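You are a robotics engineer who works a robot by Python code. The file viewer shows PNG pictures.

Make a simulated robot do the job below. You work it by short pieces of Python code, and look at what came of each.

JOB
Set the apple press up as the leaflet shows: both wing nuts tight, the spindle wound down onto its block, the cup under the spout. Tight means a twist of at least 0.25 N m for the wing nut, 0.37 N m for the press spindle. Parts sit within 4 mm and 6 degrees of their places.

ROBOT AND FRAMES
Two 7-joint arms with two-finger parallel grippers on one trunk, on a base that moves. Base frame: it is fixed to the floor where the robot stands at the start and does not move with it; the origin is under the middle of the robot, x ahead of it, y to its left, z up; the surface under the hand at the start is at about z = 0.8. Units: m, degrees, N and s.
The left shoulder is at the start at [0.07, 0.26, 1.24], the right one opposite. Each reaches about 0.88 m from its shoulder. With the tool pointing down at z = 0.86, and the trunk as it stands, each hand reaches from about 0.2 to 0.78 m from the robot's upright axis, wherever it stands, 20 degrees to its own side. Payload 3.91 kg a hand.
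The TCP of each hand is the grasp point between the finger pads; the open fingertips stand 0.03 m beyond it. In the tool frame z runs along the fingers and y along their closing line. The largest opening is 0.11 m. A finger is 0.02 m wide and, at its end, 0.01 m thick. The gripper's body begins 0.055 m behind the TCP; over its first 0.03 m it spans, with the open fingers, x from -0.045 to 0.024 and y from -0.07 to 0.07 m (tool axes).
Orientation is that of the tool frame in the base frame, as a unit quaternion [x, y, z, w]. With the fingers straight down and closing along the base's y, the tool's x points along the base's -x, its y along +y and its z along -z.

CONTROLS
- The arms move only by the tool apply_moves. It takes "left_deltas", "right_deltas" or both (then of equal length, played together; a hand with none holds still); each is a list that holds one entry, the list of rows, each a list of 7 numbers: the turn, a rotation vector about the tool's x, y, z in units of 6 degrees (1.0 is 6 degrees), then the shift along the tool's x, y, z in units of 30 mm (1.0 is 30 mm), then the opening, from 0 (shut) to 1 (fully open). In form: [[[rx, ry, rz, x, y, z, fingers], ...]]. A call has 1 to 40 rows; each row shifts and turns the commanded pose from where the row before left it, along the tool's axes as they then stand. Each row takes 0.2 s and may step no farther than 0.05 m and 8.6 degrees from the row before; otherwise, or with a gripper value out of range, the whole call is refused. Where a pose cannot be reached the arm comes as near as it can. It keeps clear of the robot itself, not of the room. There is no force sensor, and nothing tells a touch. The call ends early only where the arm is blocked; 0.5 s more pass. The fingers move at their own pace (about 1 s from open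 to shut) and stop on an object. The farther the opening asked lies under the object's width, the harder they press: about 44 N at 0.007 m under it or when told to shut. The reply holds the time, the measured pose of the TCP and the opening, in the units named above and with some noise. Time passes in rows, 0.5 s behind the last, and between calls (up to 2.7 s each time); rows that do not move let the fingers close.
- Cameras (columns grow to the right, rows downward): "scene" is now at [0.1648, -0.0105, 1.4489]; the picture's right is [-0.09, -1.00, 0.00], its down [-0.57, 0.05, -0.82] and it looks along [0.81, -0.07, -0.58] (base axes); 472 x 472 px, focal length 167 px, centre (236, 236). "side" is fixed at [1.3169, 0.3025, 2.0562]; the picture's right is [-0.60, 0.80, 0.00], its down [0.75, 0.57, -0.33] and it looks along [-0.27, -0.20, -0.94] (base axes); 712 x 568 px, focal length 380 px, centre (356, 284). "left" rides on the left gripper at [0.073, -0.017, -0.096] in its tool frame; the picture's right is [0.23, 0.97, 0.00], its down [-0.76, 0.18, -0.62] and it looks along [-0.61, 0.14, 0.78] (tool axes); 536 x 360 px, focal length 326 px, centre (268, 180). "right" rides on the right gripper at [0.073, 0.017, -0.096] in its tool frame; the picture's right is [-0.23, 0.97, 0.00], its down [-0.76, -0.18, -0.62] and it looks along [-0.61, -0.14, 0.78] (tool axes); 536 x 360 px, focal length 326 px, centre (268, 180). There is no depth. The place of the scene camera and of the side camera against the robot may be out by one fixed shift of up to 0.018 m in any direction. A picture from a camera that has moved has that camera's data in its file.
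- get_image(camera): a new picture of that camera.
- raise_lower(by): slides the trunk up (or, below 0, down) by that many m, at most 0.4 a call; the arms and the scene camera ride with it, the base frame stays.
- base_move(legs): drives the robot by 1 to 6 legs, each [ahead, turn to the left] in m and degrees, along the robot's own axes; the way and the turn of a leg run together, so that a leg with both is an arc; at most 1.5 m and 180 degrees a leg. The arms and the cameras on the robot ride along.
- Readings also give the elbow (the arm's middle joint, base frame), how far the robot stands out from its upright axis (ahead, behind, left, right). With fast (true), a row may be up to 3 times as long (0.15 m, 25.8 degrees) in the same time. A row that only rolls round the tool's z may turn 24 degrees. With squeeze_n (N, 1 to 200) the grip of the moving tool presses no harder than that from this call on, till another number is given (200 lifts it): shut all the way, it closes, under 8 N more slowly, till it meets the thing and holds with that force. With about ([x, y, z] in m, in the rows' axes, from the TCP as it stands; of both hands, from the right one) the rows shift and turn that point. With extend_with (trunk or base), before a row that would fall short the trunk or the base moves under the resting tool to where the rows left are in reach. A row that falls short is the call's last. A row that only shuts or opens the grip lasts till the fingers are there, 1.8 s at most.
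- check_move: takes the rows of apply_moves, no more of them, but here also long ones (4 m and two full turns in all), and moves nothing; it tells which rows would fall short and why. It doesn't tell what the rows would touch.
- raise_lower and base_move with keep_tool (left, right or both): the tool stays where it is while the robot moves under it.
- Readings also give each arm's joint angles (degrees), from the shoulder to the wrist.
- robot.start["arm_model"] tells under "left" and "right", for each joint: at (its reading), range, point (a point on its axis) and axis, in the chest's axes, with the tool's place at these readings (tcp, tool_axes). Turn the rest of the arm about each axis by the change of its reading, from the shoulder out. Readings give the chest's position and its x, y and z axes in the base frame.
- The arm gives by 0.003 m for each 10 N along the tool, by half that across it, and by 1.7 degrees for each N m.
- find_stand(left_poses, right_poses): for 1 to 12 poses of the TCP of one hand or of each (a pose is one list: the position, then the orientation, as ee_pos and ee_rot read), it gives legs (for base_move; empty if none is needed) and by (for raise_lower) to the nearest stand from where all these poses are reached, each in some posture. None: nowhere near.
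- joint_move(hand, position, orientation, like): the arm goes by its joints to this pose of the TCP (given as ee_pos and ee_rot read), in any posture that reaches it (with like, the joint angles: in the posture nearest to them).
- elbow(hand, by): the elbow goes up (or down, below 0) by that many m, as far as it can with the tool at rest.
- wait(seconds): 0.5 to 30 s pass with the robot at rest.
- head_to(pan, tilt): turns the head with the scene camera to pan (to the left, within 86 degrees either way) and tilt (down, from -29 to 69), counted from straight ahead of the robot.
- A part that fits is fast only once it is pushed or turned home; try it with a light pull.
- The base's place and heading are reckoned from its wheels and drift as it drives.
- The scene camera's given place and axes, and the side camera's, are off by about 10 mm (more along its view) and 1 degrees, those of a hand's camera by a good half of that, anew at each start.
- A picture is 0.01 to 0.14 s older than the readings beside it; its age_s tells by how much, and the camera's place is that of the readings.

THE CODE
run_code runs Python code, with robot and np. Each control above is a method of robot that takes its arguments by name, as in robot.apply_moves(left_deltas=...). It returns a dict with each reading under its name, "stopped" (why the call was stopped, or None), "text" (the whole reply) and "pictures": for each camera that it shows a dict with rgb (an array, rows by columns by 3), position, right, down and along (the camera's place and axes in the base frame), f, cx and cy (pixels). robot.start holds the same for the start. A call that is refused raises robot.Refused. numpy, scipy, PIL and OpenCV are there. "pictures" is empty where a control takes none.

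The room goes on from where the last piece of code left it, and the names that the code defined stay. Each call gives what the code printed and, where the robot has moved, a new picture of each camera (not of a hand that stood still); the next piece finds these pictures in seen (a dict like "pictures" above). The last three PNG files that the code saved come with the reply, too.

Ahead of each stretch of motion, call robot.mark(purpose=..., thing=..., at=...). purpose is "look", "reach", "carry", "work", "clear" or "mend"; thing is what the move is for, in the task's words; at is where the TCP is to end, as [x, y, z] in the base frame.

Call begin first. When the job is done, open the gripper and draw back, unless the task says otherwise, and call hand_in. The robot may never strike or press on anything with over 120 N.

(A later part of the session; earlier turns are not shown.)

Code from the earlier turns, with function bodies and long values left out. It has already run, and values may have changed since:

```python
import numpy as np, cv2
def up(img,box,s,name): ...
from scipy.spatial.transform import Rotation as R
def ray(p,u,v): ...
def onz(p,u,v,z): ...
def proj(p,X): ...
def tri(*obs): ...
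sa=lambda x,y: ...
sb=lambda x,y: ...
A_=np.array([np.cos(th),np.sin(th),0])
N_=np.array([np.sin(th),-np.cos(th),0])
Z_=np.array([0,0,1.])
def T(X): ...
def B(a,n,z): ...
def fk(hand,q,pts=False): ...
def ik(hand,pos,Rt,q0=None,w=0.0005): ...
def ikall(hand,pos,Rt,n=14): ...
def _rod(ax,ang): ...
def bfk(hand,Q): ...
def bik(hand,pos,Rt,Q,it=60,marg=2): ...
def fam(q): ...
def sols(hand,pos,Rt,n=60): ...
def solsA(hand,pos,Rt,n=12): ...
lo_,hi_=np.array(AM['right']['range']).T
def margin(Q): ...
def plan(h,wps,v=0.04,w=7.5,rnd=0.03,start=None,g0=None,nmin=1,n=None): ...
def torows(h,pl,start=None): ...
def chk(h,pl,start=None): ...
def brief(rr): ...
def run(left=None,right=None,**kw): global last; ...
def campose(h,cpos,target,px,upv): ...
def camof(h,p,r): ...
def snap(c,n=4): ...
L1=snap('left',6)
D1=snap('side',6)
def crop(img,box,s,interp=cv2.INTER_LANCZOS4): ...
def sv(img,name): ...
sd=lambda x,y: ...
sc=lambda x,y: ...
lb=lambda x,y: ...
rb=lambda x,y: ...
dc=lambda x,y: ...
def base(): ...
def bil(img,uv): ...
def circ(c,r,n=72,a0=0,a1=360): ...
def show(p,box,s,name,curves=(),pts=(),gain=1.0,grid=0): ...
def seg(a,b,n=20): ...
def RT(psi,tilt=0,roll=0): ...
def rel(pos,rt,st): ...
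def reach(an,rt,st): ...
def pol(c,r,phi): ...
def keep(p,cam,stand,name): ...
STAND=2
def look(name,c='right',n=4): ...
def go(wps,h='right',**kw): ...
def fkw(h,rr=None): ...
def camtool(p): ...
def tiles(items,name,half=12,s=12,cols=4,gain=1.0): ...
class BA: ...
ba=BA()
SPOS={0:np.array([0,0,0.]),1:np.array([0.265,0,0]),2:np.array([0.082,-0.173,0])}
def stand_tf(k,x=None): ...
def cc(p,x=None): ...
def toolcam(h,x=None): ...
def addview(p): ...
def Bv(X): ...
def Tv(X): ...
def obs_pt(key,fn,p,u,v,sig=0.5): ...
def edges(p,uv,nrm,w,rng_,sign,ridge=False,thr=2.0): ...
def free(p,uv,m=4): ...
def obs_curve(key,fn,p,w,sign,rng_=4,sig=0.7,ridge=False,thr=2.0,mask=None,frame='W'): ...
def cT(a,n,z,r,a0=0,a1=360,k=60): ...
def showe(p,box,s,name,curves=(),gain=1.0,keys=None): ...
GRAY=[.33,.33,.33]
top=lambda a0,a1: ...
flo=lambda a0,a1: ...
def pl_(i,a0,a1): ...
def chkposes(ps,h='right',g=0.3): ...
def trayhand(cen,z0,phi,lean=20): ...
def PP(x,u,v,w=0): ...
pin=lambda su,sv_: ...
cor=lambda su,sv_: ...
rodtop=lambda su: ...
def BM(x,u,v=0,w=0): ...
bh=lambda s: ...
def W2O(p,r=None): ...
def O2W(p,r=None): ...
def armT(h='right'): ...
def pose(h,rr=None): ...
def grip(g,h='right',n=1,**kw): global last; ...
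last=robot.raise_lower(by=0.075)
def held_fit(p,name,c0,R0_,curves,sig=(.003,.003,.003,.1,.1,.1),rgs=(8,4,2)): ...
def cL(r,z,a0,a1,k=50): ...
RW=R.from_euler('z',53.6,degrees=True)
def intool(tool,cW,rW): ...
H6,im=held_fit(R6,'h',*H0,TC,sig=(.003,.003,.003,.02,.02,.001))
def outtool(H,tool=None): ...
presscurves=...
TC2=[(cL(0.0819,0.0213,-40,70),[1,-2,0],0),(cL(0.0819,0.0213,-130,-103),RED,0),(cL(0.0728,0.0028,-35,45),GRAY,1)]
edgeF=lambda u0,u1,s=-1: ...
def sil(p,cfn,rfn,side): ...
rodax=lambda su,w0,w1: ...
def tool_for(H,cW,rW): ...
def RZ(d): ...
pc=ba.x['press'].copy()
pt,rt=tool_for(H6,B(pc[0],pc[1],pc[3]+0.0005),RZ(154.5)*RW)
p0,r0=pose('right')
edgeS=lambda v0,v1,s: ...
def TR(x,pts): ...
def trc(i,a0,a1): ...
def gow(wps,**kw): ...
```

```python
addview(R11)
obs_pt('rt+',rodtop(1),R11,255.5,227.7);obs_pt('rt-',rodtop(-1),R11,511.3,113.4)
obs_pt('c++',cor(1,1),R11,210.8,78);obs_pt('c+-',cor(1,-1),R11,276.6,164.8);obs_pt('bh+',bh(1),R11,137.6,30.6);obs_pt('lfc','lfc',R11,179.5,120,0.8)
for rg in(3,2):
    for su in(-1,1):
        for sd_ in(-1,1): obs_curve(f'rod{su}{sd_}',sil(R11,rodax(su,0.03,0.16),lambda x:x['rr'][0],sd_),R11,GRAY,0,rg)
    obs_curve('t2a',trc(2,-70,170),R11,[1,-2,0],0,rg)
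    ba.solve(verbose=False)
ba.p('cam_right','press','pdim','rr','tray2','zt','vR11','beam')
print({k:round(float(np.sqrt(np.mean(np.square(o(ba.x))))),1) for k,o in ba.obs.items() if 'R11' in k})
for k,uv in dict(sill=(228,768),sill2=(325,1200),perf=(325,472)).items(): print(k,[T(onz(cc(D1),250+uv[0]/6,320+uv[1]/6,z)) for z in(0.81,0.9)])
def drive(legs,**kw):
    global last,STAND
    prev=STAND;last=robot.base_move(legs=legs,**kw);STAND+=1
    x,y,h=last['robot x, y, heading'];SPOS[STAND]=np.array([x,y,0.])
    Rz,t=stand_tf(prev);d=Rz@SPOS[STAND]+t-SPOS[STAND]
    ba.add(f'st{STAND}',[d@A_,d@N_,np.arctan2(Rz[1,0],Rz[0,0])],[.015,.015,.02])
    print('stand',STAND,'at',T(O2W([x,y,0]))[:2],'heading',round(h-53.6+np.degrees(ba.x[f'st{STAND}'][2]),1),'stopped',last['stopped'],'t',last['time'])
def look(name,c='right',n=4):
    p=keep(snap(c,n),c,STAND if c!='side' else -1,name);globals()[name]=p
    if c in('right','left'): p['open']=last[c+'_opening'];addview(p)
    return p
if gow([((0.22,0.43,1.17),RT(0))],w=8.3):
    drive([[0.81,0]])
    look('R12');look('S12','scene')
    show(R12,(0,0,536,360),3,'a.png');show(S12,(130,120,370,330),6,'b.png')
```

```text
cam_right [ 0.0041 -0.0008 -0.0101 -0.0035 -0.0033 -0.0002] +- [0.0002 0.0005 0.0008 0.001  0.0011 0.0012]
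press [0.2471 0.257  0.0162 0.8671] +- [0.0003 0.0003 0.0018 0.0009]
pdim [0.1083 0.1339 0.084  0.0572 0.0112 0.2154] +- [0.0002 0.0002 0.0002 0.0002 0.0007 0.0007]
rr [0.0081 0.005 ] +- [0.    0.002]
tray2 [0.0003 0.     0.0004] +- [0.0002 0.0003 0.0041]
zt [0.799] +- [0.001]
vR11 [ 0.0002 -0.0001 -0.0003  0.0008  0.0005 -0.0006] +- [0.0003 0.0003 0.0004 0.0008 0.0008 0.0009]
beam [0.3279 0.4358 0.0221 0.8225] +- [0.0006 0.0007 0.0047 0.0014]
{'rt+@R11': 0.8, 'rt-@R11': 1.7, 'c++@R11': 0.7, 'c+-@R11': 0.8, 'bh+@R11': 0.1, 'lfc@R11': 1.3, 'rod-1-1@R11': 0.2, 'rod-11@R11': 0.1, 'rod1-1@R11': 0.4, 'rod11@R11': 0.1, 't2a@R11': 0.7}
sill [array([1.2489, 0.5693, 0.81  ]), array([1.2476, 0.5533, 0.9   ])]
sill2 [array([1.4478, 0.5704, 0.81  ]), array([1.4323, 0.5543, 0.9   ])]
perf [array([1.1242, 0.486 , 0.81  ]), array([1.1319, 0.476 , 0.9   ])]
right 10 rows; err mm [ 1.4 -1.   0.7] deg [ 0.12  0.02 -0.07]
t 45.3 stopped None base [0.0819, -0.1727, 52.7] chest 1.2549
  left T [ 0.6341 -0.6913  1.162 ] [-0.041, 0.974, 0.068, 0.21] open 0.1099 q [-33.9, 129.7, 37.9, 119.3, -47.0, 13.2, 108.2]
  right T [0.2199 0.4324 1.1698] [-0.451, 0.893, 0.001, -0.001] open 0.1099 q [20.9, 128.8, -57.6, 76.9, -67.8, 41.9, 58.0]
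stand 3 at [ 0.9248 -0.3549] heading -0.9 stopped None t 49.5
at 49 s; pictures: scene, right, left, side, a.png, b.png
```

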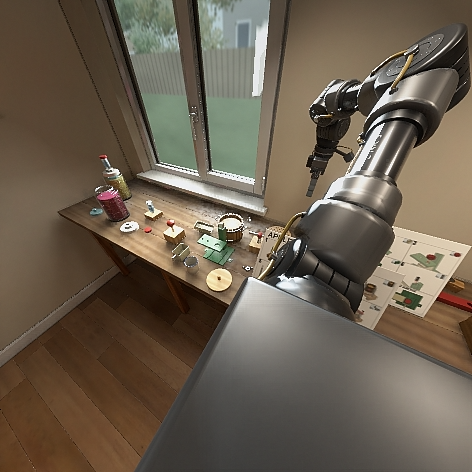

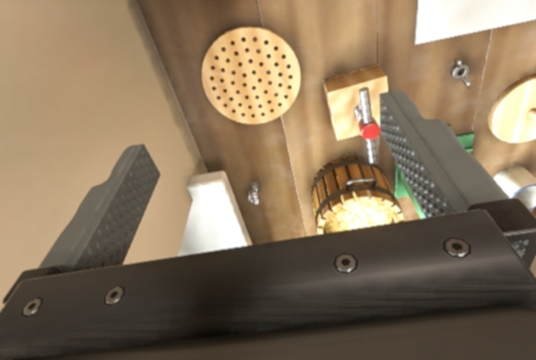

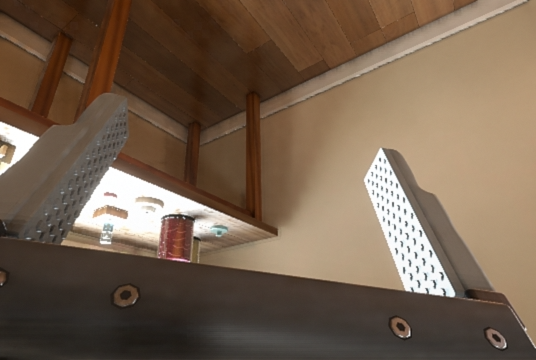

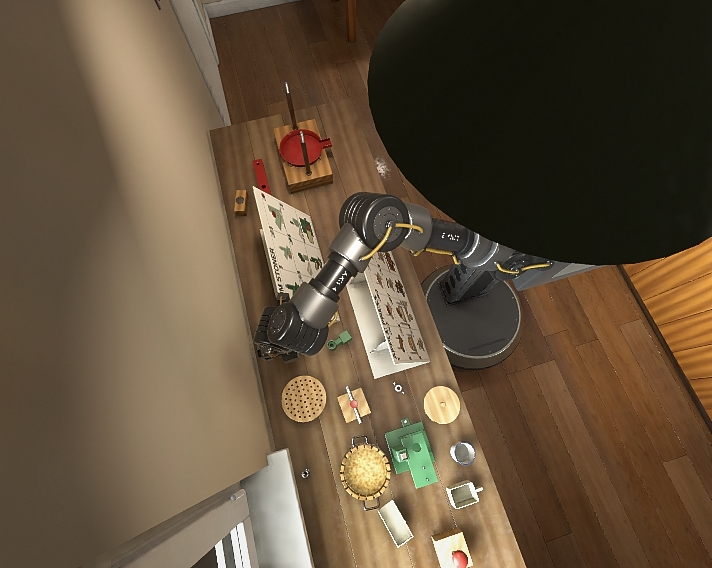

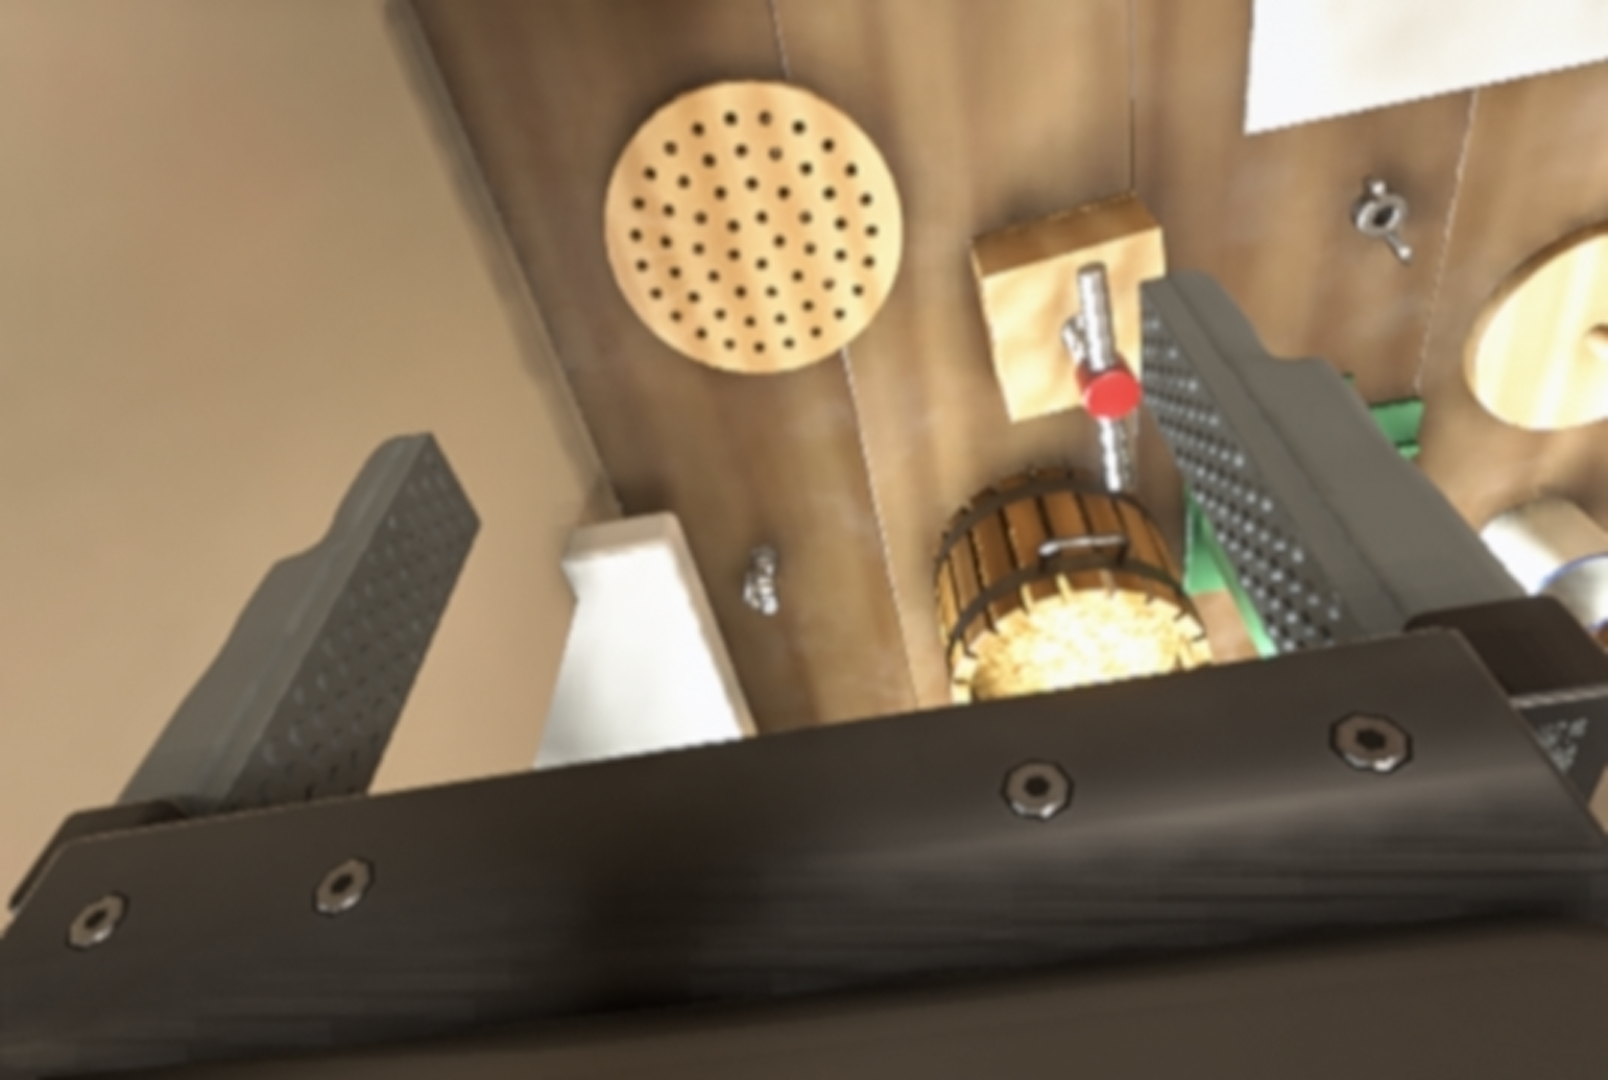

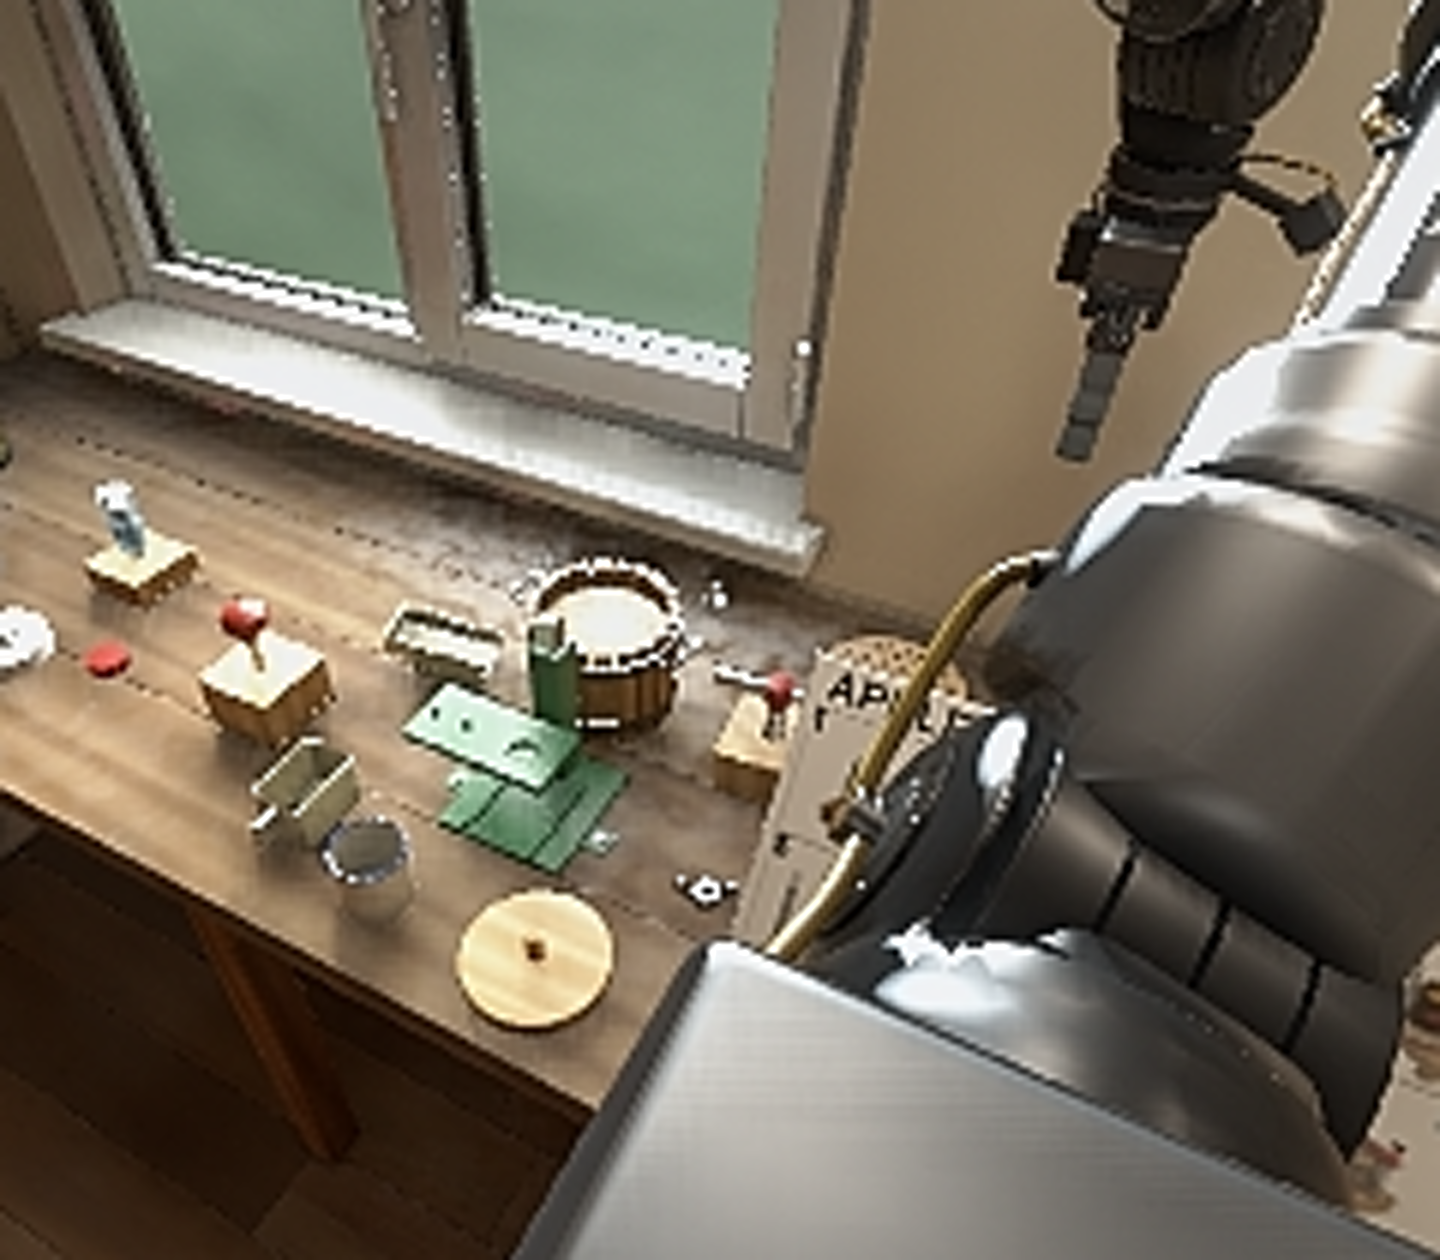

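```python
r12=lambda x,y:(R12,x/3,y/3)
tiles([r12(1246,134),sd(749,354),r12(981,278),sd(523,465),r12(1161,227),sd(667,406),r12(1012,423),sd(581,619),r12(1110,394),sd(623,504),r12(1380,214),sd(889,410)],'a.png',half=10,s=14)
show(R12,(190,15,320,135),10,'b.png',gain=0.9);
show(D1,(270,365,340,435),16,'c.png',gain=1.0);
```

```text
at 49 s; pictures: a.png, b.png, c.png
```

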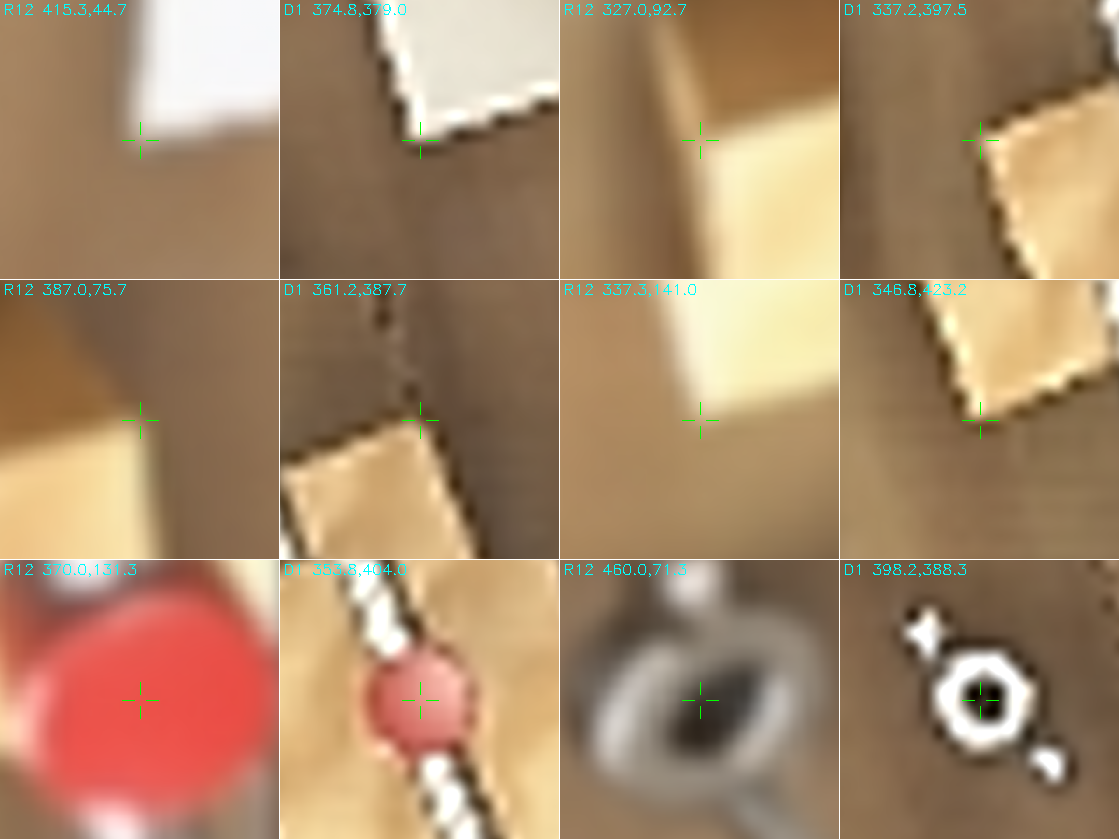

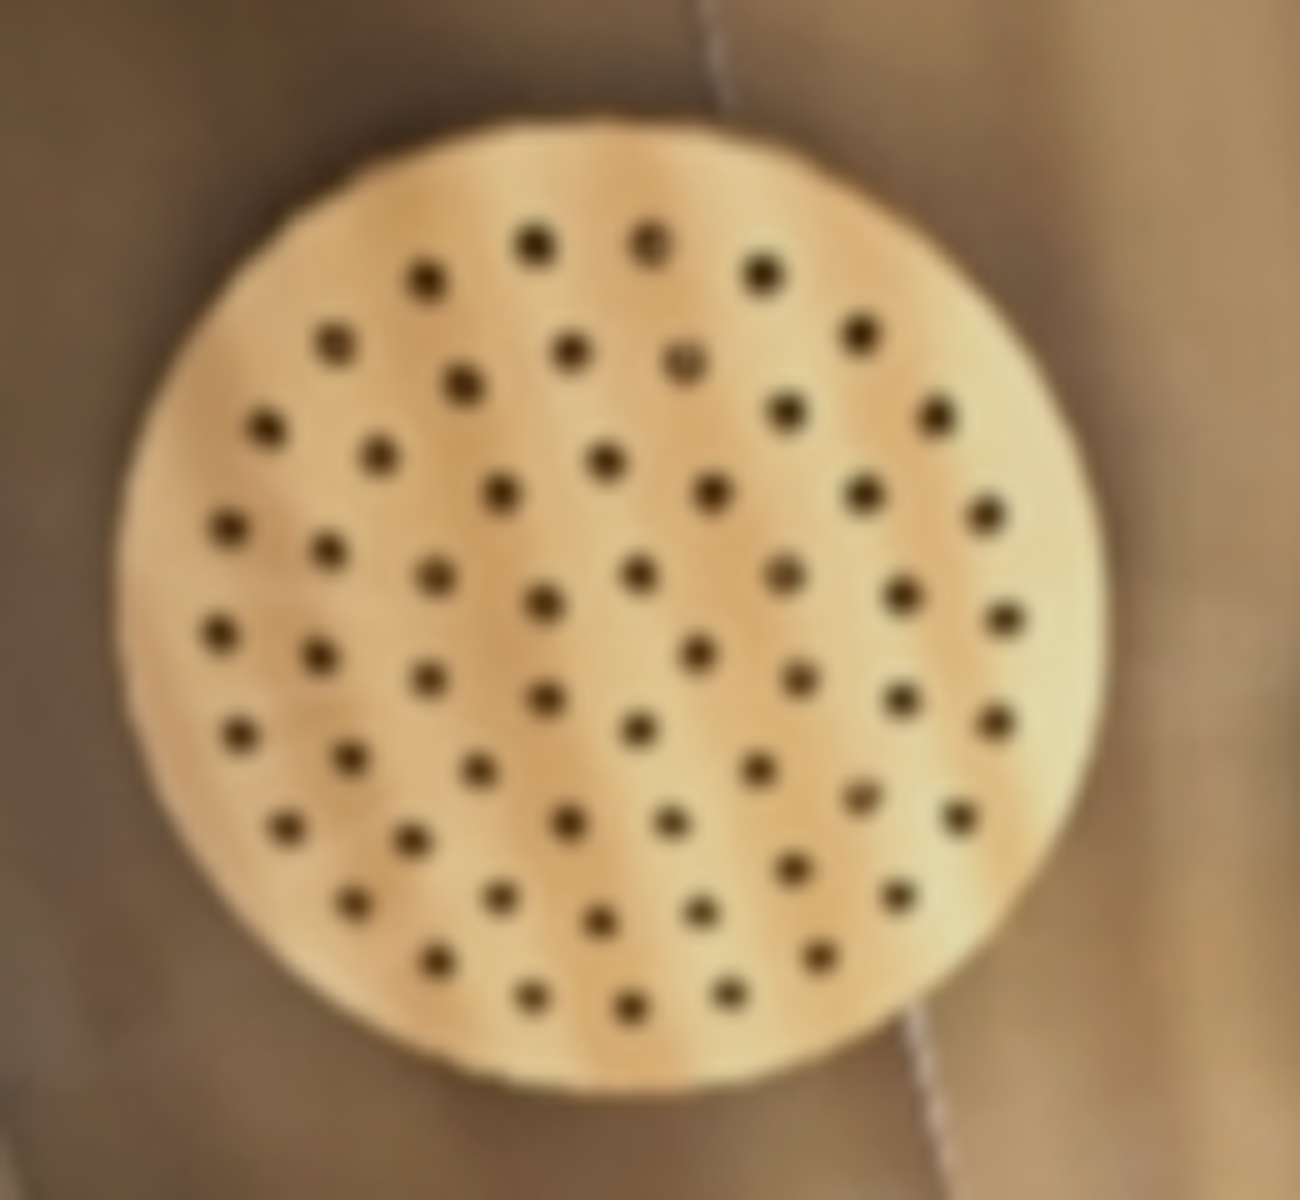

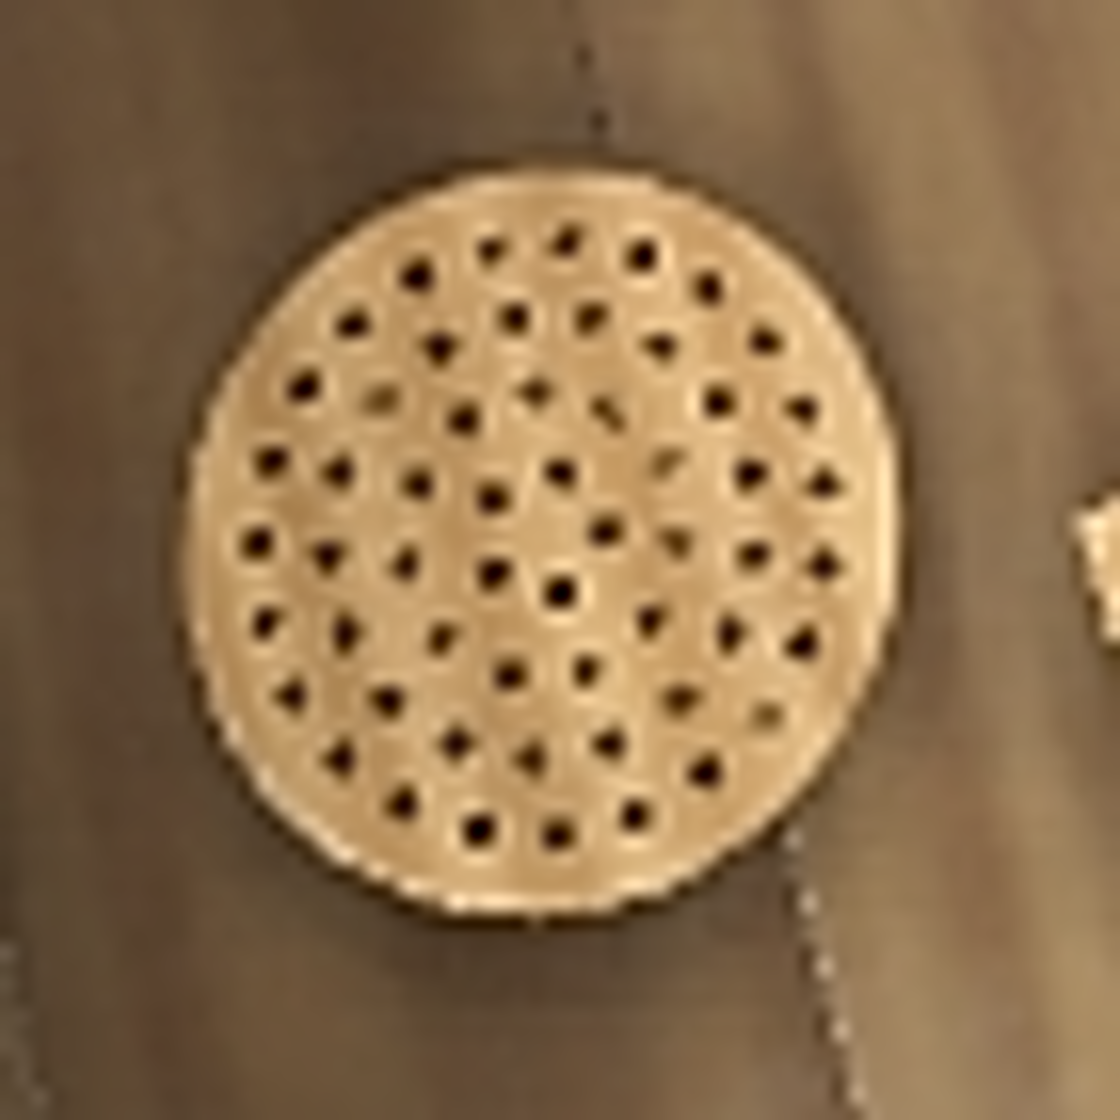

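```python
ba.add('lfb',[1.13,0.21,0.802],[.05,.05,.002]);obs_pt('lfb','lfb',R12,415.1,44.7);obs_pt('lfb','lfb',D1,374.7,378.9)
ba.add('hold',[1.186,0.34,0,0.84,0.04],[.03,.03,.3,.03,.01])
def HC(su,sv_):
    def f(x):
        a,n,t,z,h=x['hold'];return np.array([a+h*(su*np.cos(t)-sv_*np.sin(t)),n+h*(su*np.sin(t)+sv_*np.cos(t)),z])
    return f
for (su,sv_),u1,u2 in(((-1,1),(327.4,92.3),(337.3,397.4)),((-1,-1),(387,75.5),(361.2,387.8)),((1,1),(337.3,141),(346.8,423.2))):
    obs_pt(f'hc{su}{sv_}',HC(su,sv_),R12,*u1);obs_pt(f'hc{su}{sv_}',HC(su,sv_),D1,*u2)
ba.add('sptop',[0.92],0.05);spt=lambda x:np.r_[x['hold'][:2],x['sptop']]
obs_pt('spt',spt,R12,370.7,131.5);obs_pt('spt',spt,D1,353.8,404)
ba.add('wn2',[1.178,0.19,0.812],0.03);obs_pt('wn2','wn2',R12,460.5,71.7,0.8);obs_pt('wn2','wn2',D1,398.3,388.3)
ba.add('disc',[1.125,0.485,0.81,0.07],[.03,.03,.05,.01]);dcen=lambda x:x['disc'][:3]
obs_pt('dc',dcen,R12,251.2,80.14,0.3);obs_pt('dc',dcen,D1,303.9,398.3,0.3)
ba.add('pk2',[0.448],0.01)
pl2=lambda a0,a1:(lambda x:seg([a0,x['pk2'][0]+x['plank'][3]*(a0-0.5),x['zt'][0]],[a1,x['pk2'][0]+x['plank'][3]*(a1-0.5),x['zt'][0]],30))
ba.solve(['st3','lfb','hold','sptop','wn2','disc','cam_side'],verbose=False)
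for rg in(4,2):
    obs_curve('disc',lambda x:cT(*x['disc'],-80,80),R12,GRAY,0,rg)
    obs_curve('pk2',pl2(1.22,1.40),R12,GRAY,-1,rg,ridge=True,thr=0.6);obs_curve('pk1',pl_(1,1.02,1.06),R12,GRAY,-1,rg,ridge=True,thr=0.6);obs_curve('pk0',pl_(0,1.15,1.30),R12,GRAY,-1,rg,ridge=True,thr=0.6)
    ba.solve(verbose=False)
ba.p('st3','cam_side','lfb','hold','sptop','wn2','disc','pk2','zt')
print({k:round(float(np.sqrt(np.mean(np.square(o(ba.x))))),1) for k,o in ba.obs.items() if 'R12' in k or 'D1' in k})
showe(R12,(190,15,320,135),10,'a.png',[cT(*ba.x['disc'])]);
```

```text
none pk1@R12
none pk1@R12
st3 [-0.0043 -0.0004 -0.0008] +- [0.0044 0.0019 0.0049]
cam_side [-0.0025  0.0028 -0.0134  0.0024  0.0038  0.0135] +- [0.0067 0.0079 0.0058 0.0052 0.0051 0.0023]
lfb [1.1332 0.2566 0.802 ] +- [0.0035 0.0015 0.0019]
hold [ 1.1915  0.3443 -0.0763  0.8482  0.0402] +- [0.0037 0.0015 0.0083 0.0034 0.0004]
sptop [0.9077] +- [0.0031]
wn2 [1.1838 0.1939 0.8093] +- [0.0038 0.0023 0.0043]
disc [1.1241 0.4886 0.8213 0.0706] +- [0.0035 0.0014 0.0051 0.0009]
pk2 [0.4492] +- [0.0024]
zt [0.7989] +- [0.001]
{'c-+@D1': 0.2, 'c+-@D1': 0.5, 'c--@D1': 0.4, 'c++@D1': 0.8, 'rt-@D1': 0.9, 'rt+@D1': 0.5, 'bh-@D1': 0.9, 'bh0@D1': 0.3, 'lfc@D1': 0.4, 'lfb@R12': 0.1, 'lfb@D1': 0.2, 'hc-11@R12': 0.5, 'hc-11@D1': 0.3, 'hc-1-1@R12': 0.2, 'hc-1-1@D1': 0.7, 'hc11@R12': 0.7, 'hc11@D1': 0.3, 'spt@R12': 0.0, 'spt@D1': 0.5, 'wn2@R12': 0.0, 'wn2@D1': 0.0, 'dc@R12': 0.1, 'dc@D1': 0.0, 'disc@R12': 0.1, 'pk2@R12': 0.2, 'pk0@R12': 0.3}
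at 49 s; pictures: a.png
```

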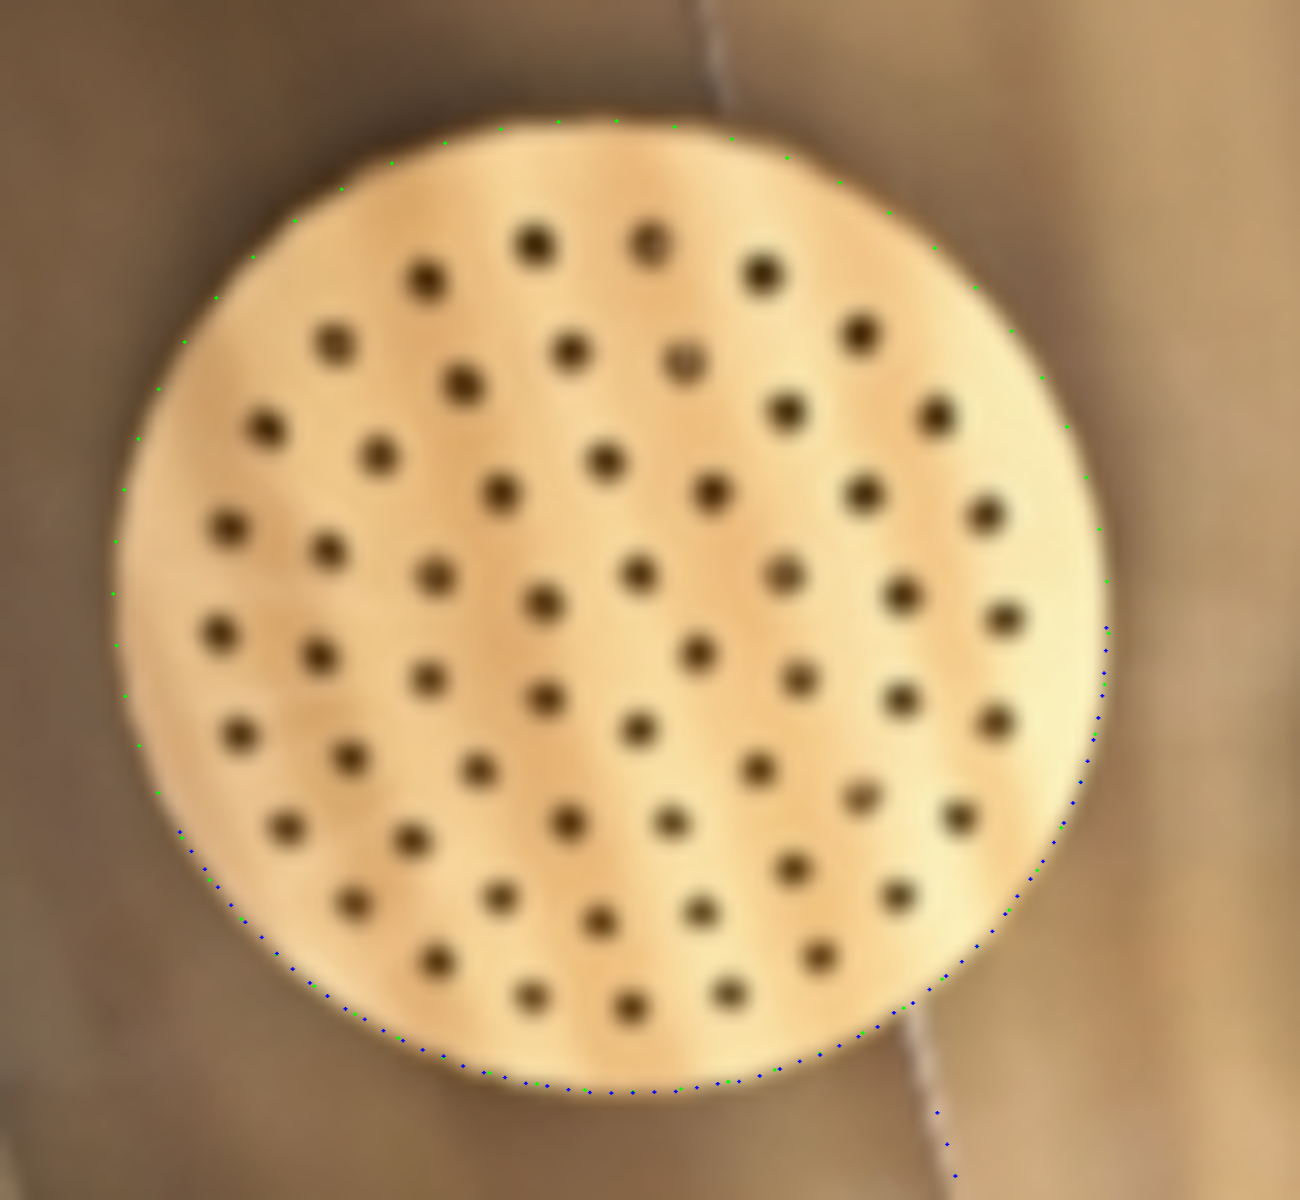

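```python
tc=toolcam('right')
for uv in((22,281),(485,210),(520,199),(470,207)): print(uv,onz(tc,*uv,-0.055))
def gripmodel(op=0.03):
    S=[]
    for sg in(-1,1):
        for z,dy,r in((0.022,0.005,0.008),(0.005,0.006,0.010),(-0.015,0.009,0.012),(-0.04,0.011,0.013)): S.append([0,sg*(op/2+dy),z,r])
        for x in(-0.035,-0.01,0.014):
            for z in(-0.065,-0.08,-0.10): S.append([x,sg*max(0.042,op/2+0.008),z,0.011])
    S+=[[-0.01,0,-0.09,0.036],[0,0,-0.13,0.04],[0.083,0.021,-0.112,0.028],[0.045,0.01,-0.125,0.02],[0,0,-0.19,0.06]]
    return np.array(S)
def boxpts(c,sz,step=0.012):
    g=[np.linspace(-s/2,s/2,max(2,int(s/step)+1)) for s in sz];return np.array(c)+np.stack(np.meshgrid(*g),-1).reshape(-1,3)
def quad(p0,p1,p3,step=0.012):
    p0,p1,p3=map(np.array,(p0,p1,p3));u=np.linspace(0,1,int(np.linalg.norm(p1-p0)/step)+2);v=np.linspace(0,1,int(np.linalg.norm(p3-p0)/step)+2)
    return (p0+u[:,None,None]*(p1-p0)+v[None,:,None]*(p3-p0)).reshape(-1,3)
def cyl(a,n,r,z0,z1): return np.vstack([cT(a,n,z,r,k=max(6,int(r*500))) for z in np.linspace(z0,z1,int((z1-z0)/0.012)+2)])
print('apple top',[T(tri((cc(D1),*a),(cc(L1),*b))[0]) for a,b in(((350,226.8),(89,231)),)], 'plum far corner',T(onz(cc(D1),340,321,0.803)),T(onz(cc(D1),285.5,337,0.802)))
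OBS=dict(apple=np.vstack([quad([0.716,0.055,0.8],[1.135,0.061,0.8],[0.716,0.21,1.07]),quad([1.06,0.061,0.8],[1.06,0.255,0.8],[1.06,0.13,0.93])]),
  plum=quad([0.49,0.298,0.8],[0.91,0.304,0.8],[0.49,0.455,1.07]),wall=quad([0,0.605,0.8],[1.6,0.63,0.8],[0,0.605,1.4],0.025),sill=boxpts([1.45,0.59,0.89],[0.4,0.07,0.03]),
  holder=np.vstack([boxpts([1.1915,0.344,0.825],[0.085,0.085,0.05]),boxpts([1.1915,0.344,0.898],[0.115,0.03,0.02])]),lever=boxpts([0.982,0.335,0.815],[0.04,0.09,0.03]),
  wn1=cyl(0.975,0.435,0.025,0.8,0.822),wn2=cyl(1.184,0.194,0.025,0.8,0.822),ring=cyl(0.906,0.562,0.022,0.8,0.83),basket=np.vstack([cyl(1.375,0.363,0.07,0.8,0.91),boxpts([1.375,0.363,0.89],[0.21,0.06,0.01])]),
  stoner=np.vstack([boxpts([1.38,0.2,0.835],[0.18,0.13,0.07]),boxpts([1.355,0.255,0.89],[0.035,0.035,0.17])]),
  rods=np.vstack([cyl(*PP(ba.x,s*0.1083,0)[:2],0.008,0.867,1.083) for s in(-1,1)]),board=boxpts([0.247,0.257,0.835],[0.27,0.17,0.064]))
from scipy.spatial import cKDTree
def clear(S,skip=()):
    """S: spheres in table coordinates -> smallest gap and what it is to"""
    o={k:float((cKDTree(v).query(S[:,:3])[0]-S[:,3]).min()) for k,v in OBS.items() if k not in skip}
    m=(S[:,1]>-0.03);o['table']=float((S[m,2]-S[m,3]).min()-0.799) if m.any() else 1
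    return sorted([(round(v,3),k) for k,v in o.items()])
def handS(pW,rW,op=0.03):
    G=gripmodel(op);return np.c_[Tv(pW+rW.apply(G[:,:3])),G[:,3]]
def armS(q,st):
    a,n,hd,cz=st;J=fk('right',q,True)[2];sh,el,wr=[T(B(a,n,cz)+RZ(53.6+hd).apply(J[i][0])) for i in(1,3,5)]
    return np.vstack([np.c_[seg(sh,el,12),np.full(12,0.06)],np.c_[seg(el,wr,12),np.full(12,0.045)],[[*el,0.07]]])
def edgehand(cen,ztop,phi,pitch,camside,d=0.015,t=0.004,rad=0.0706):
    """tool pointing at the disc's centre from direction phi, fingers above and below; camside +1: tool y up"""
    u=-(np.cos(np.radians(phi))*A_-np.sin(np.radians(phi))*N_);p_=np.radians(pitch)
    z=u*np.cos(p_)-Z_*np.sin(p_);up=u*np.sin(p_)+Z_*np.cos(p_);y=up*camside
    gap=t*np.cos(p_)+d*np.sin(p_);tip=B(cen[0],cen[1],ztop)-u*(rad-d)-up*gap/2
    return tip-z*0.03,R.from_matrix(np.c_[np.cross(y,z),y,z])
dsk=ba.x['disc']
for phi in(110,120,135,150):
  for cs in(1,-1):
    p_,rt=edgehand(dsk,dsk[2],phi,25,cs);print(phi,cs,clear(handS(p_,rt,0.02))[:4])
    for st in((0.92,-0.355,-0.9,1.2),(0.92,-0.355,-0.9,1.1)):
        Q,_=sols('right',*rel(p_,rt,st),n=80);res={}
        for q in Q:
            m=np.minimum(q-lo_,hi_-q).min();cl=clear(armS(q,st))[0];sc_=min(m/15,cl[0]/0.03)
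            if sc_>res.get(fam(q),(-9,))[0]: res[fam(q)]=(round(sc_,2),q.round().tolist(),cl)
        print('    ',st[3],res)
```

```text
(22, 281) [ 0.0236 -0.0544 -0.055 ]
(485, 210) [ 0.0236  0.055  -0.055 ]
(520, 199) [ 0.0252  0.0612 -0.055 ]
(470, 207) [ 0.0251  0.0519 -0.055 ]
apple top [array([0.7124, 0.206 , 1.0666])] plum far corner [0.9148 0.3085 0.803 ] [0.9125 0.4992 0.802 ]
110 1 [(-0.036, 'apple'), (-0.0, 'table'), (0.009, 'holder'), (0.013, 'lever')]
     1.2 {'C': (-1.4, [-44.0, 27.0, 39.0, 109.0, 19.0, -46.0, 139.0], (-0.042, 'apple')), 'A': (-0.7, [-64.0, 94.0, -33.0, 106.0, 64.0, -69.0, -153.0], (-0.021, 'apple')), 'D': (-0.7, [157.0, 88.0, 110.0, 106.0, 63.0, -68.0, -157.0], (-0.021, 'apple'))}
     1.1 {'A': (-0.7, [-4.0, 108.0, -90.0, 120.0, 60.0, -66.0, -153.0], (-0.021, 'apple')), 'D': (-0.7, [168.0, 72.0, 95.0, 120.0, 61.0, -67.0, -151.0], (-0.021, 'apple')), 'C': (-1.9, [-58.0, 36.0, 51.0, 122.0, 5.0, -59.0, 160.0], (-0.057, 'apple'))}
110 -1 [(-0.036, 'apple'), (-0.0, 'table'), (0.001, 'lever'), (0.01, 'holder')]
     1.2 {'D': (-0.7, [121.0, 86.0, 143.0, 106.0, 64.0, -69.0, 26.0], (-0.021, 'apple')), 'A': (-0.7, [-64.0, 94.0, -33.0, 106.0, 64.0, -69.0, 27.0], (-0.021, 'apple')), 'C': (-1.3, [-45.0, 29.0, 37.0, 109.0, 21.0, -46.0, -39.0], (-0.039, 'apple'))}
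     1.1 {'A': (-0.7, [49.0, 111.0, -122.0, 121.0, 47.0, -63.0, 15.0], (-0.021, 'apple')), 'D': (-0.7, [168.0, 72.0, 95.0, 120.0, 61.0, -67.0, 29.0], (-0.021, 'apple')), 'C': (-1.9, [-63.0, 39.0, 49.0, 122.0, 8.0, -59.0, -17.0], (-0.057, 'apple'))}
120 1 [(-0.012, 'apple'), (-0.005, 'lever'), (-0.0, 'table'), (0.017, 'holder')]
     1.2 {'A': (0.63, [-11.0, 91.0, -91.0, 102.0, 73.0, -56.0, -162.0], (0.019, 'apple')), 'D': (0.63, [147.0, 89.0, 111.0, 102.0, 74.0, -56.0, -162.0], (0.019, 'apple'))}
     1.1 {'A': (0.53, [-8.0, 106.0, -97.0, 116.0, 76.0, -53.0, -162.0], (0.016, 'apple')), 'D': (np.float64(0.37), [164.0, 74.0, 88.0, 116.0, 78.0, -54.0, -161.0], (0.016, 'apple'))}
120 -1 [(-0.001, 'apple'), (-0.0, 'table'), (0.001, 'lever'), (0.021, 'plum')]
     1.2 {'A': (0.67, [-23.0, 91.0, -79.0, 102.0, 74.0, -56.0, 18.0], (0.02, 'apple')), 'D': (0.67, [150.0, 89.0, 108.0, 102.0, 74.0, -56.0, 18.0], (0.02, 'apple'))}
     1.1 {'A': (0.53, [-7.0, 106.0, -98.0, 116.0, 76.0, -53.0, 18.0], (0.016, 'apple')), 'D': (np.float64(0.31), [165.0, 74.0, 87.0, 116.0, 78.0, -54.0, 19.0], (0.016, 'apple'))}
135 1 [(-0.022, 'apple'), (-0.007, 'lever'), (-0.0, 'table'), (0.002, 'plum')]
     1.2 {'A': (np.float64(0.21), [154.0, 91.0, 94.0, 91.0, 81.0, -39.0, -160.0], (0.017, 'plum')), 'D': (-0.8, [58.0, 42.0, 145.0, 99.0, -16.0, -101.0, -17.0], (-0.024, 'apple')), 'B': (np.float64(0.27), [-61.0, 89.0, -50.0, 91.0, 80.0, -39.0, -160.0], (0.017, 'plum'))}
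     1.1 {'D': (-0.73, [72.0, 47.0, 136.0, 110.0, -40.0, -111.0, 4.0], (-0.022, 'apple')), 'A': (np.float64(0.54), [16.0, 106.0, -123.0, 106.0, 76.0, -32.0, -164.0], (0.017, 'plum'))}
135 -1 [(-0.005, 'lever'), (-0.0, 'table'), (0.002, 'plum'), (0.019, 'wn1')]
     1.2 {'D': (-0.8, [58.0, 42.0, 145.0, 99.0, -16.0, -101.0, 163.0], (-0.024, 'apple')), 'A': (np.float64(0.28), [116.0, 91.0, 133.0, 91.0, 80.0, -39.0, 20.0], (0.017, 'plum')), 'B': (np.float64(0.26), [-58.0, 89.0, -53.0, 91.0, 80.0, -39.0, 20.0], (0.017, 'plum'))}
     1.1 {'A': (0.57, [38.0, 111.0, -133.0, 108.0, 64.0, -27.0, 13.0], (0.017, 'plum')), 'D': (-0.93, [77.0, 53.0, 141.0, 108.0, -57.0, -113.0, -170.0], (-0.028, 'apple'))}
150 1 [(-0.052, 'plum'), (-0.007, 'lever'), (-0.006, 'wn1'), (-0.0, 'table')]
     1.2 {'D': (-1.23, [-42.0, 27.0, 74.0, 83.0, -45.0, 5.0, 129.0], (-0.037, 'plum')), 'A': (-1.23, [122.0, 96.0, 124.0, 74.0, 82.0, -22.0, -155.0], (-0.037, 'plum')), 'B': (-1.23, [-63.0, 84.0, -50.0, 74.0, 81.0, -21.0, -156.0], (-0.037, 'plum'))}
     1.1 {'D': (-1.73, [-43.0, 29.0, 89.0, 94.0, -59.0, -3.0, 139.0], (-0.052, 'apple')), 'A': (-1.23, [92.0, 139.0, -125.0, 98.0, 6.0, 9.0, 169.0], (-0.037, 'plum'))}
150 -1 [(-0.052, 'plum'), (-0.006, 'lever'), (-0.004, 'wn1'), (-0.0, 'table')]
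     1.2 {'B': (-1.23, [-62.0, 84.0, -52.0, 74.0, 81.0, -21.0, 25.0], (-0.037, 'plum')), 'A': (-1.23, [105.0, 134.0, -145.0, 86.0, 17.0, 12.0, -14.0], (-0.037, 'plum')), 'D': (-1.33, [-64.0, 36.0, 50.0, 86.0, -7.0, 13.0, -29.0], (-0.04, 'apple'))}
     1.1 {'D': (-1.53, [-25.0, 31.0, 103.0, 90.0, -82.0, -16.0, -50.0], (-0.046, 'apple')), 'A': (-1.23, [66.0, 122.0, -139.0, 96.0, 45.0, 2.0, 7.0], (-0.037, 'plum'))}
at 49 s; pictures: none, as the robot has not moved
```

```python
def trian(p0,p1,p2,n=14):
    p0,p1,p2=map(np.array,(p0,p1,p2));return np.array([p0+(p1-p0)*i/n+(p2-p0)*j/n for i in range(n+1) for j in range(n+1-i)])
print('strut foot',T(onz(cc(D1),250+720/6,320+195/6,0.802)),'lever',[T(onz(cc(D1),250+x/6,320+y/6,0.82)).round(3) for x,y in((490,150),(580,65),(612,108),(563,143),(532,100))])
OBS['apple']=np.vstack([quad([0.714,0.055,0.8],[1.135,0.061,0.8],[0.714,0.207,1.067]),trian([1.06,0.061,0.8],[1.06,0.245,0.8],[1.06,0.155,0.97])])
def gripmodel(op=0.03):
    S=[]
    for sg in(-1,1):
        for z,dy,r in((0.024,0.005,0.006),(0.008,0.006,0.008),(-0.012,0.009,0.011),(-0.04,0.011,0.013)): S.append([0,sg*(op/2+dy),z,r])
        for x in(-0.04,-0.01,0.019):
            for z in(-0.06,-0.08,-0.10): S.append([x,sg*max(0.05,op/2+0.012),z,0.006])
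    S+=[[-0.01,0,-0.09,0.036],[0,0,-0.13,0.04],[0.083,0.021,-0.112,0.028],[0.045,0.01,-0.125,0.02],[0,0,-0.19,0.06]]
    return np.array(S)
def best(p_,rt,st,skip=(),fams='A',n=40):
    Q,_=solsA('right',*rel(p_,rt,st),n=n) if fams=='A' else sols('right',*rel(p_,rt,st),n=n);res=(-9,)
    for q in Q[:14]:
        m=np.minimum(q-lo_,hi_-q).min();cl=clear(armS(q,st),skip)[0];sc_=min(m/15,cl[0]/0.03)
        if sc_>res[0]: res=(round(float(sc_),2),q.round().tolist(),cl)
    return res
for pitch in(28,38):
  for phi in(110,118,126):
    p_,rt=edgehand(dsk,dsk[2],phi,pitch,-1);print(pitch,phi,clear(handS(p_,rt,0.02))[:4])
    for cz in(1.255,1.18,1.1): print('    ',cz,best(p_,rt,(0.92,-0.355,-0.9,cz)))
for pitch in(12,30):
  for phi in(60,90,120):
    p_,rt=edgehand((0.247,0.257),0.90,phi,pitch,-1);print('place',pitch,phi,clear(handS(p_,rt,0.02))[:2])
    for st in((0.1,-0.367,-0.9,1.255),(-0.1,-0.367,-0.9,1.255),(-0.1,-0.367,-0.9,1.15),(0.35,-0.367,-0.9,1.255)): print('    ',st,best(p_,rt,st))
```

```text
strut foot [1.0471 0.2442 0.802 ] lever [array([0.989, 0.358, 0.82 ]), array([0.958, 0.297, 0.82 ]), array([0.986, 0.288, 0.82 ]), array([0.997, 0.319, 0.82 ]), array([0.969, 0.329, 0.82 ])]
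28 110 [(0.001, 'table'), (0.006, 'apple'), (0.008, 'lever'), (0.009, 'holder')]
     1.255 (0.43, [0.0, 87.0, -91.0, 99.0, 49.0, -65.0, 34.0], (0.013, 'apple'))
     1.18 (0.47, [25.0, 98.0, -112.0, 111.0, 49.0, -64.0, 28.0], (0.014, 'apple'))
     1.1 (0.2, [-4.0, 112.0, -87.0, 121.0, 44.0, -64.0, 40.0], (0.006, 'apple'))
28 118 [(0.001, 'table'), (0.007, 'lever'), (0.024, 'holder'), (0.024, 'plum')]
     1.255 (0.63, [1.0, 86.0, -99.0, 96.0, 61.0, -57.0, 27.0], (0.019, 'apple'))
     1.18 (0.7, [-21.0, 97.0, -80.0, 108.0, 66.0, -57.0, 26.0], (0.021, 'apple'))
     1.1 (0.47, [-3.0, 109.0, -97.0, 118.0, 63.0, -54.0, 26.0], (0.014, 'apple'))
28 126 [(-0.0, 'lever'), (0.001, 'table'), (0.02, 'plum'), (0.029, 'wn1')]
     1.255 (0.9, [-1.0, 85.0, -103.0, 91.0, 68.0, -48.0, 25.0], (0.027, 'apple'))
     1.18 (0.97, [18.0, 97.0, -120.0, 104.0, 69.0, -45.0, 20.0], (0.029, 'apple'))
     1.1 (0.73, [12.0, 109.0, -112.0, 114.0, 65.0, -42.0, 20.0], (0.022, 'apple'))
38 110 [(0.003, 'table'), (0.015, 'holder'), (0.03, 'lever'), (0.034, 'apple')]
     1.255 (0.67, [1.0, 94.0, -85.0, 103.0, 22.0, -56.0, 54.0], (0.02, 'apple'))
     1.18 (0.57, [4.0, 106.0, -86.0, 113.0, 18.0, -55.0, 56.0], (0.017, 'apple'))
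     1.1 (0.3, [26.0, 118.0, -91.0, 121.0, 1.0, -51.0, 57.0], (0.009, 'apple'))
38 118 [(0.003, 'table'), (0.021, 'lever'), (0.025, 'holder'), (0.027, 'plum')]
     1.255 (0.93, [4.0, 94.0, -96.0, 100.0, 38.0, -49.0, 42.0], (0.028, 'apple'))
     1.18 (0.87, [-7.0, 105.0, -87.0, 111.0, 39.0, -48.0, 44.0], (0.026, 'apple'))
     1.1 (0.57, [-6.0, 118.0, -90.0, 119.0, 37.0, -44.0, 48.0], (0.017, 'apple'))
38 126 [(0.003, 'table'), (0.007, 'lever'), (0.02, 'plum'), (0.038, 'holder')]
     1.255 (1.3, [-36.0, 93.0, -65.0, 96.0, 50.0, -42.0, 37.0], (0.039, 'apple'))
     1.18 (1.23, [-2.0, 104.0, -98.0, 106.0, 50.0, -39.0, 35.0], (0.037, 'apple'))
     1.1 (0.93, [-8.0, 116.0, -96.0, 115.0, 52.0, -36.0, 39.0], (0.028, 'apple'))
place 12 60 [(0.009, 'board'), (0.061, 'table')]
     (0.1, -0.367, -0.9, 1.255) (-9,)
     (-0.1, -0.367, -0.9, 1.255) (-9,)
     (-0.1, -0.367, -0.9, 1.15) (-9,)
     (0.35, -0.367, -0.9, 1.255) (-9,)
place 12 90 [(0.011, 'board'), (0.061, 'table')]
     (0.1, -0.367, -0.9, 1.255) (-9,)
     (-0.1, -0.367, -0.9, 1.255) (-9,)
     (-0.1, -0.367, -0.9, 1.15) (-9,)
     (0.35, -0.367, -0.9, 1.255) (-9,)
place 12 120 [(0.009, 'board'), (0.061, 'table')]
     (0.1, -0.367, -0.9, 1.255) (-9,)
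     (-0.1, -0.367, -0.9, 1.255) (-9,)
     (-0.1, -0.367, -0.9, 1.15) (-9,)
     (0.35, -0.367, -0.9, 1.255) (-9,)
place 30 60 [(0.012, 'board'), (0.068, 'rods')]
     (0.1, -0.367, -0.9, 1.255) (-9,)
     (-0.1, -0.367, -0.9, 1.255) (-9,)
     (-0.1, -0.367, -0.9, 1.15) (-9,)
     (0.35, -0.367, -0.9, 1.255) (-9,)
place 30 90 [(0.012, 'board'), (0.08, 'table')]
     (0.1, -0.367, -0.9, 1.255) (-9,)
     (-0.1, -0.367, -0.9, 1.255) (-9,)
     (-0.1, -0.367, -0.9, 1.15) (-9,)
     (0.35, -0.367, -0.9, 1.255) (-9,)
place 30 120 [(0.012, 'board'), (0.079, 'rods')]
     (0.1, -0.367, -0.9, 1.255) (-9,)
     (-0.1, -0.367, -0.9, 1.255) (0.63, [-8.0, 78.0, -37.0, 135.0, -28.0, -101.0, 59.0], (0.083, 'rods'))
     (-0.1, -0.367, -0.9, 1.15) (-9,)
     (0.35, -0.367, -0.9, 1.255) (-9,)
at 49 s; pictures: none, as the robot has not moved
```

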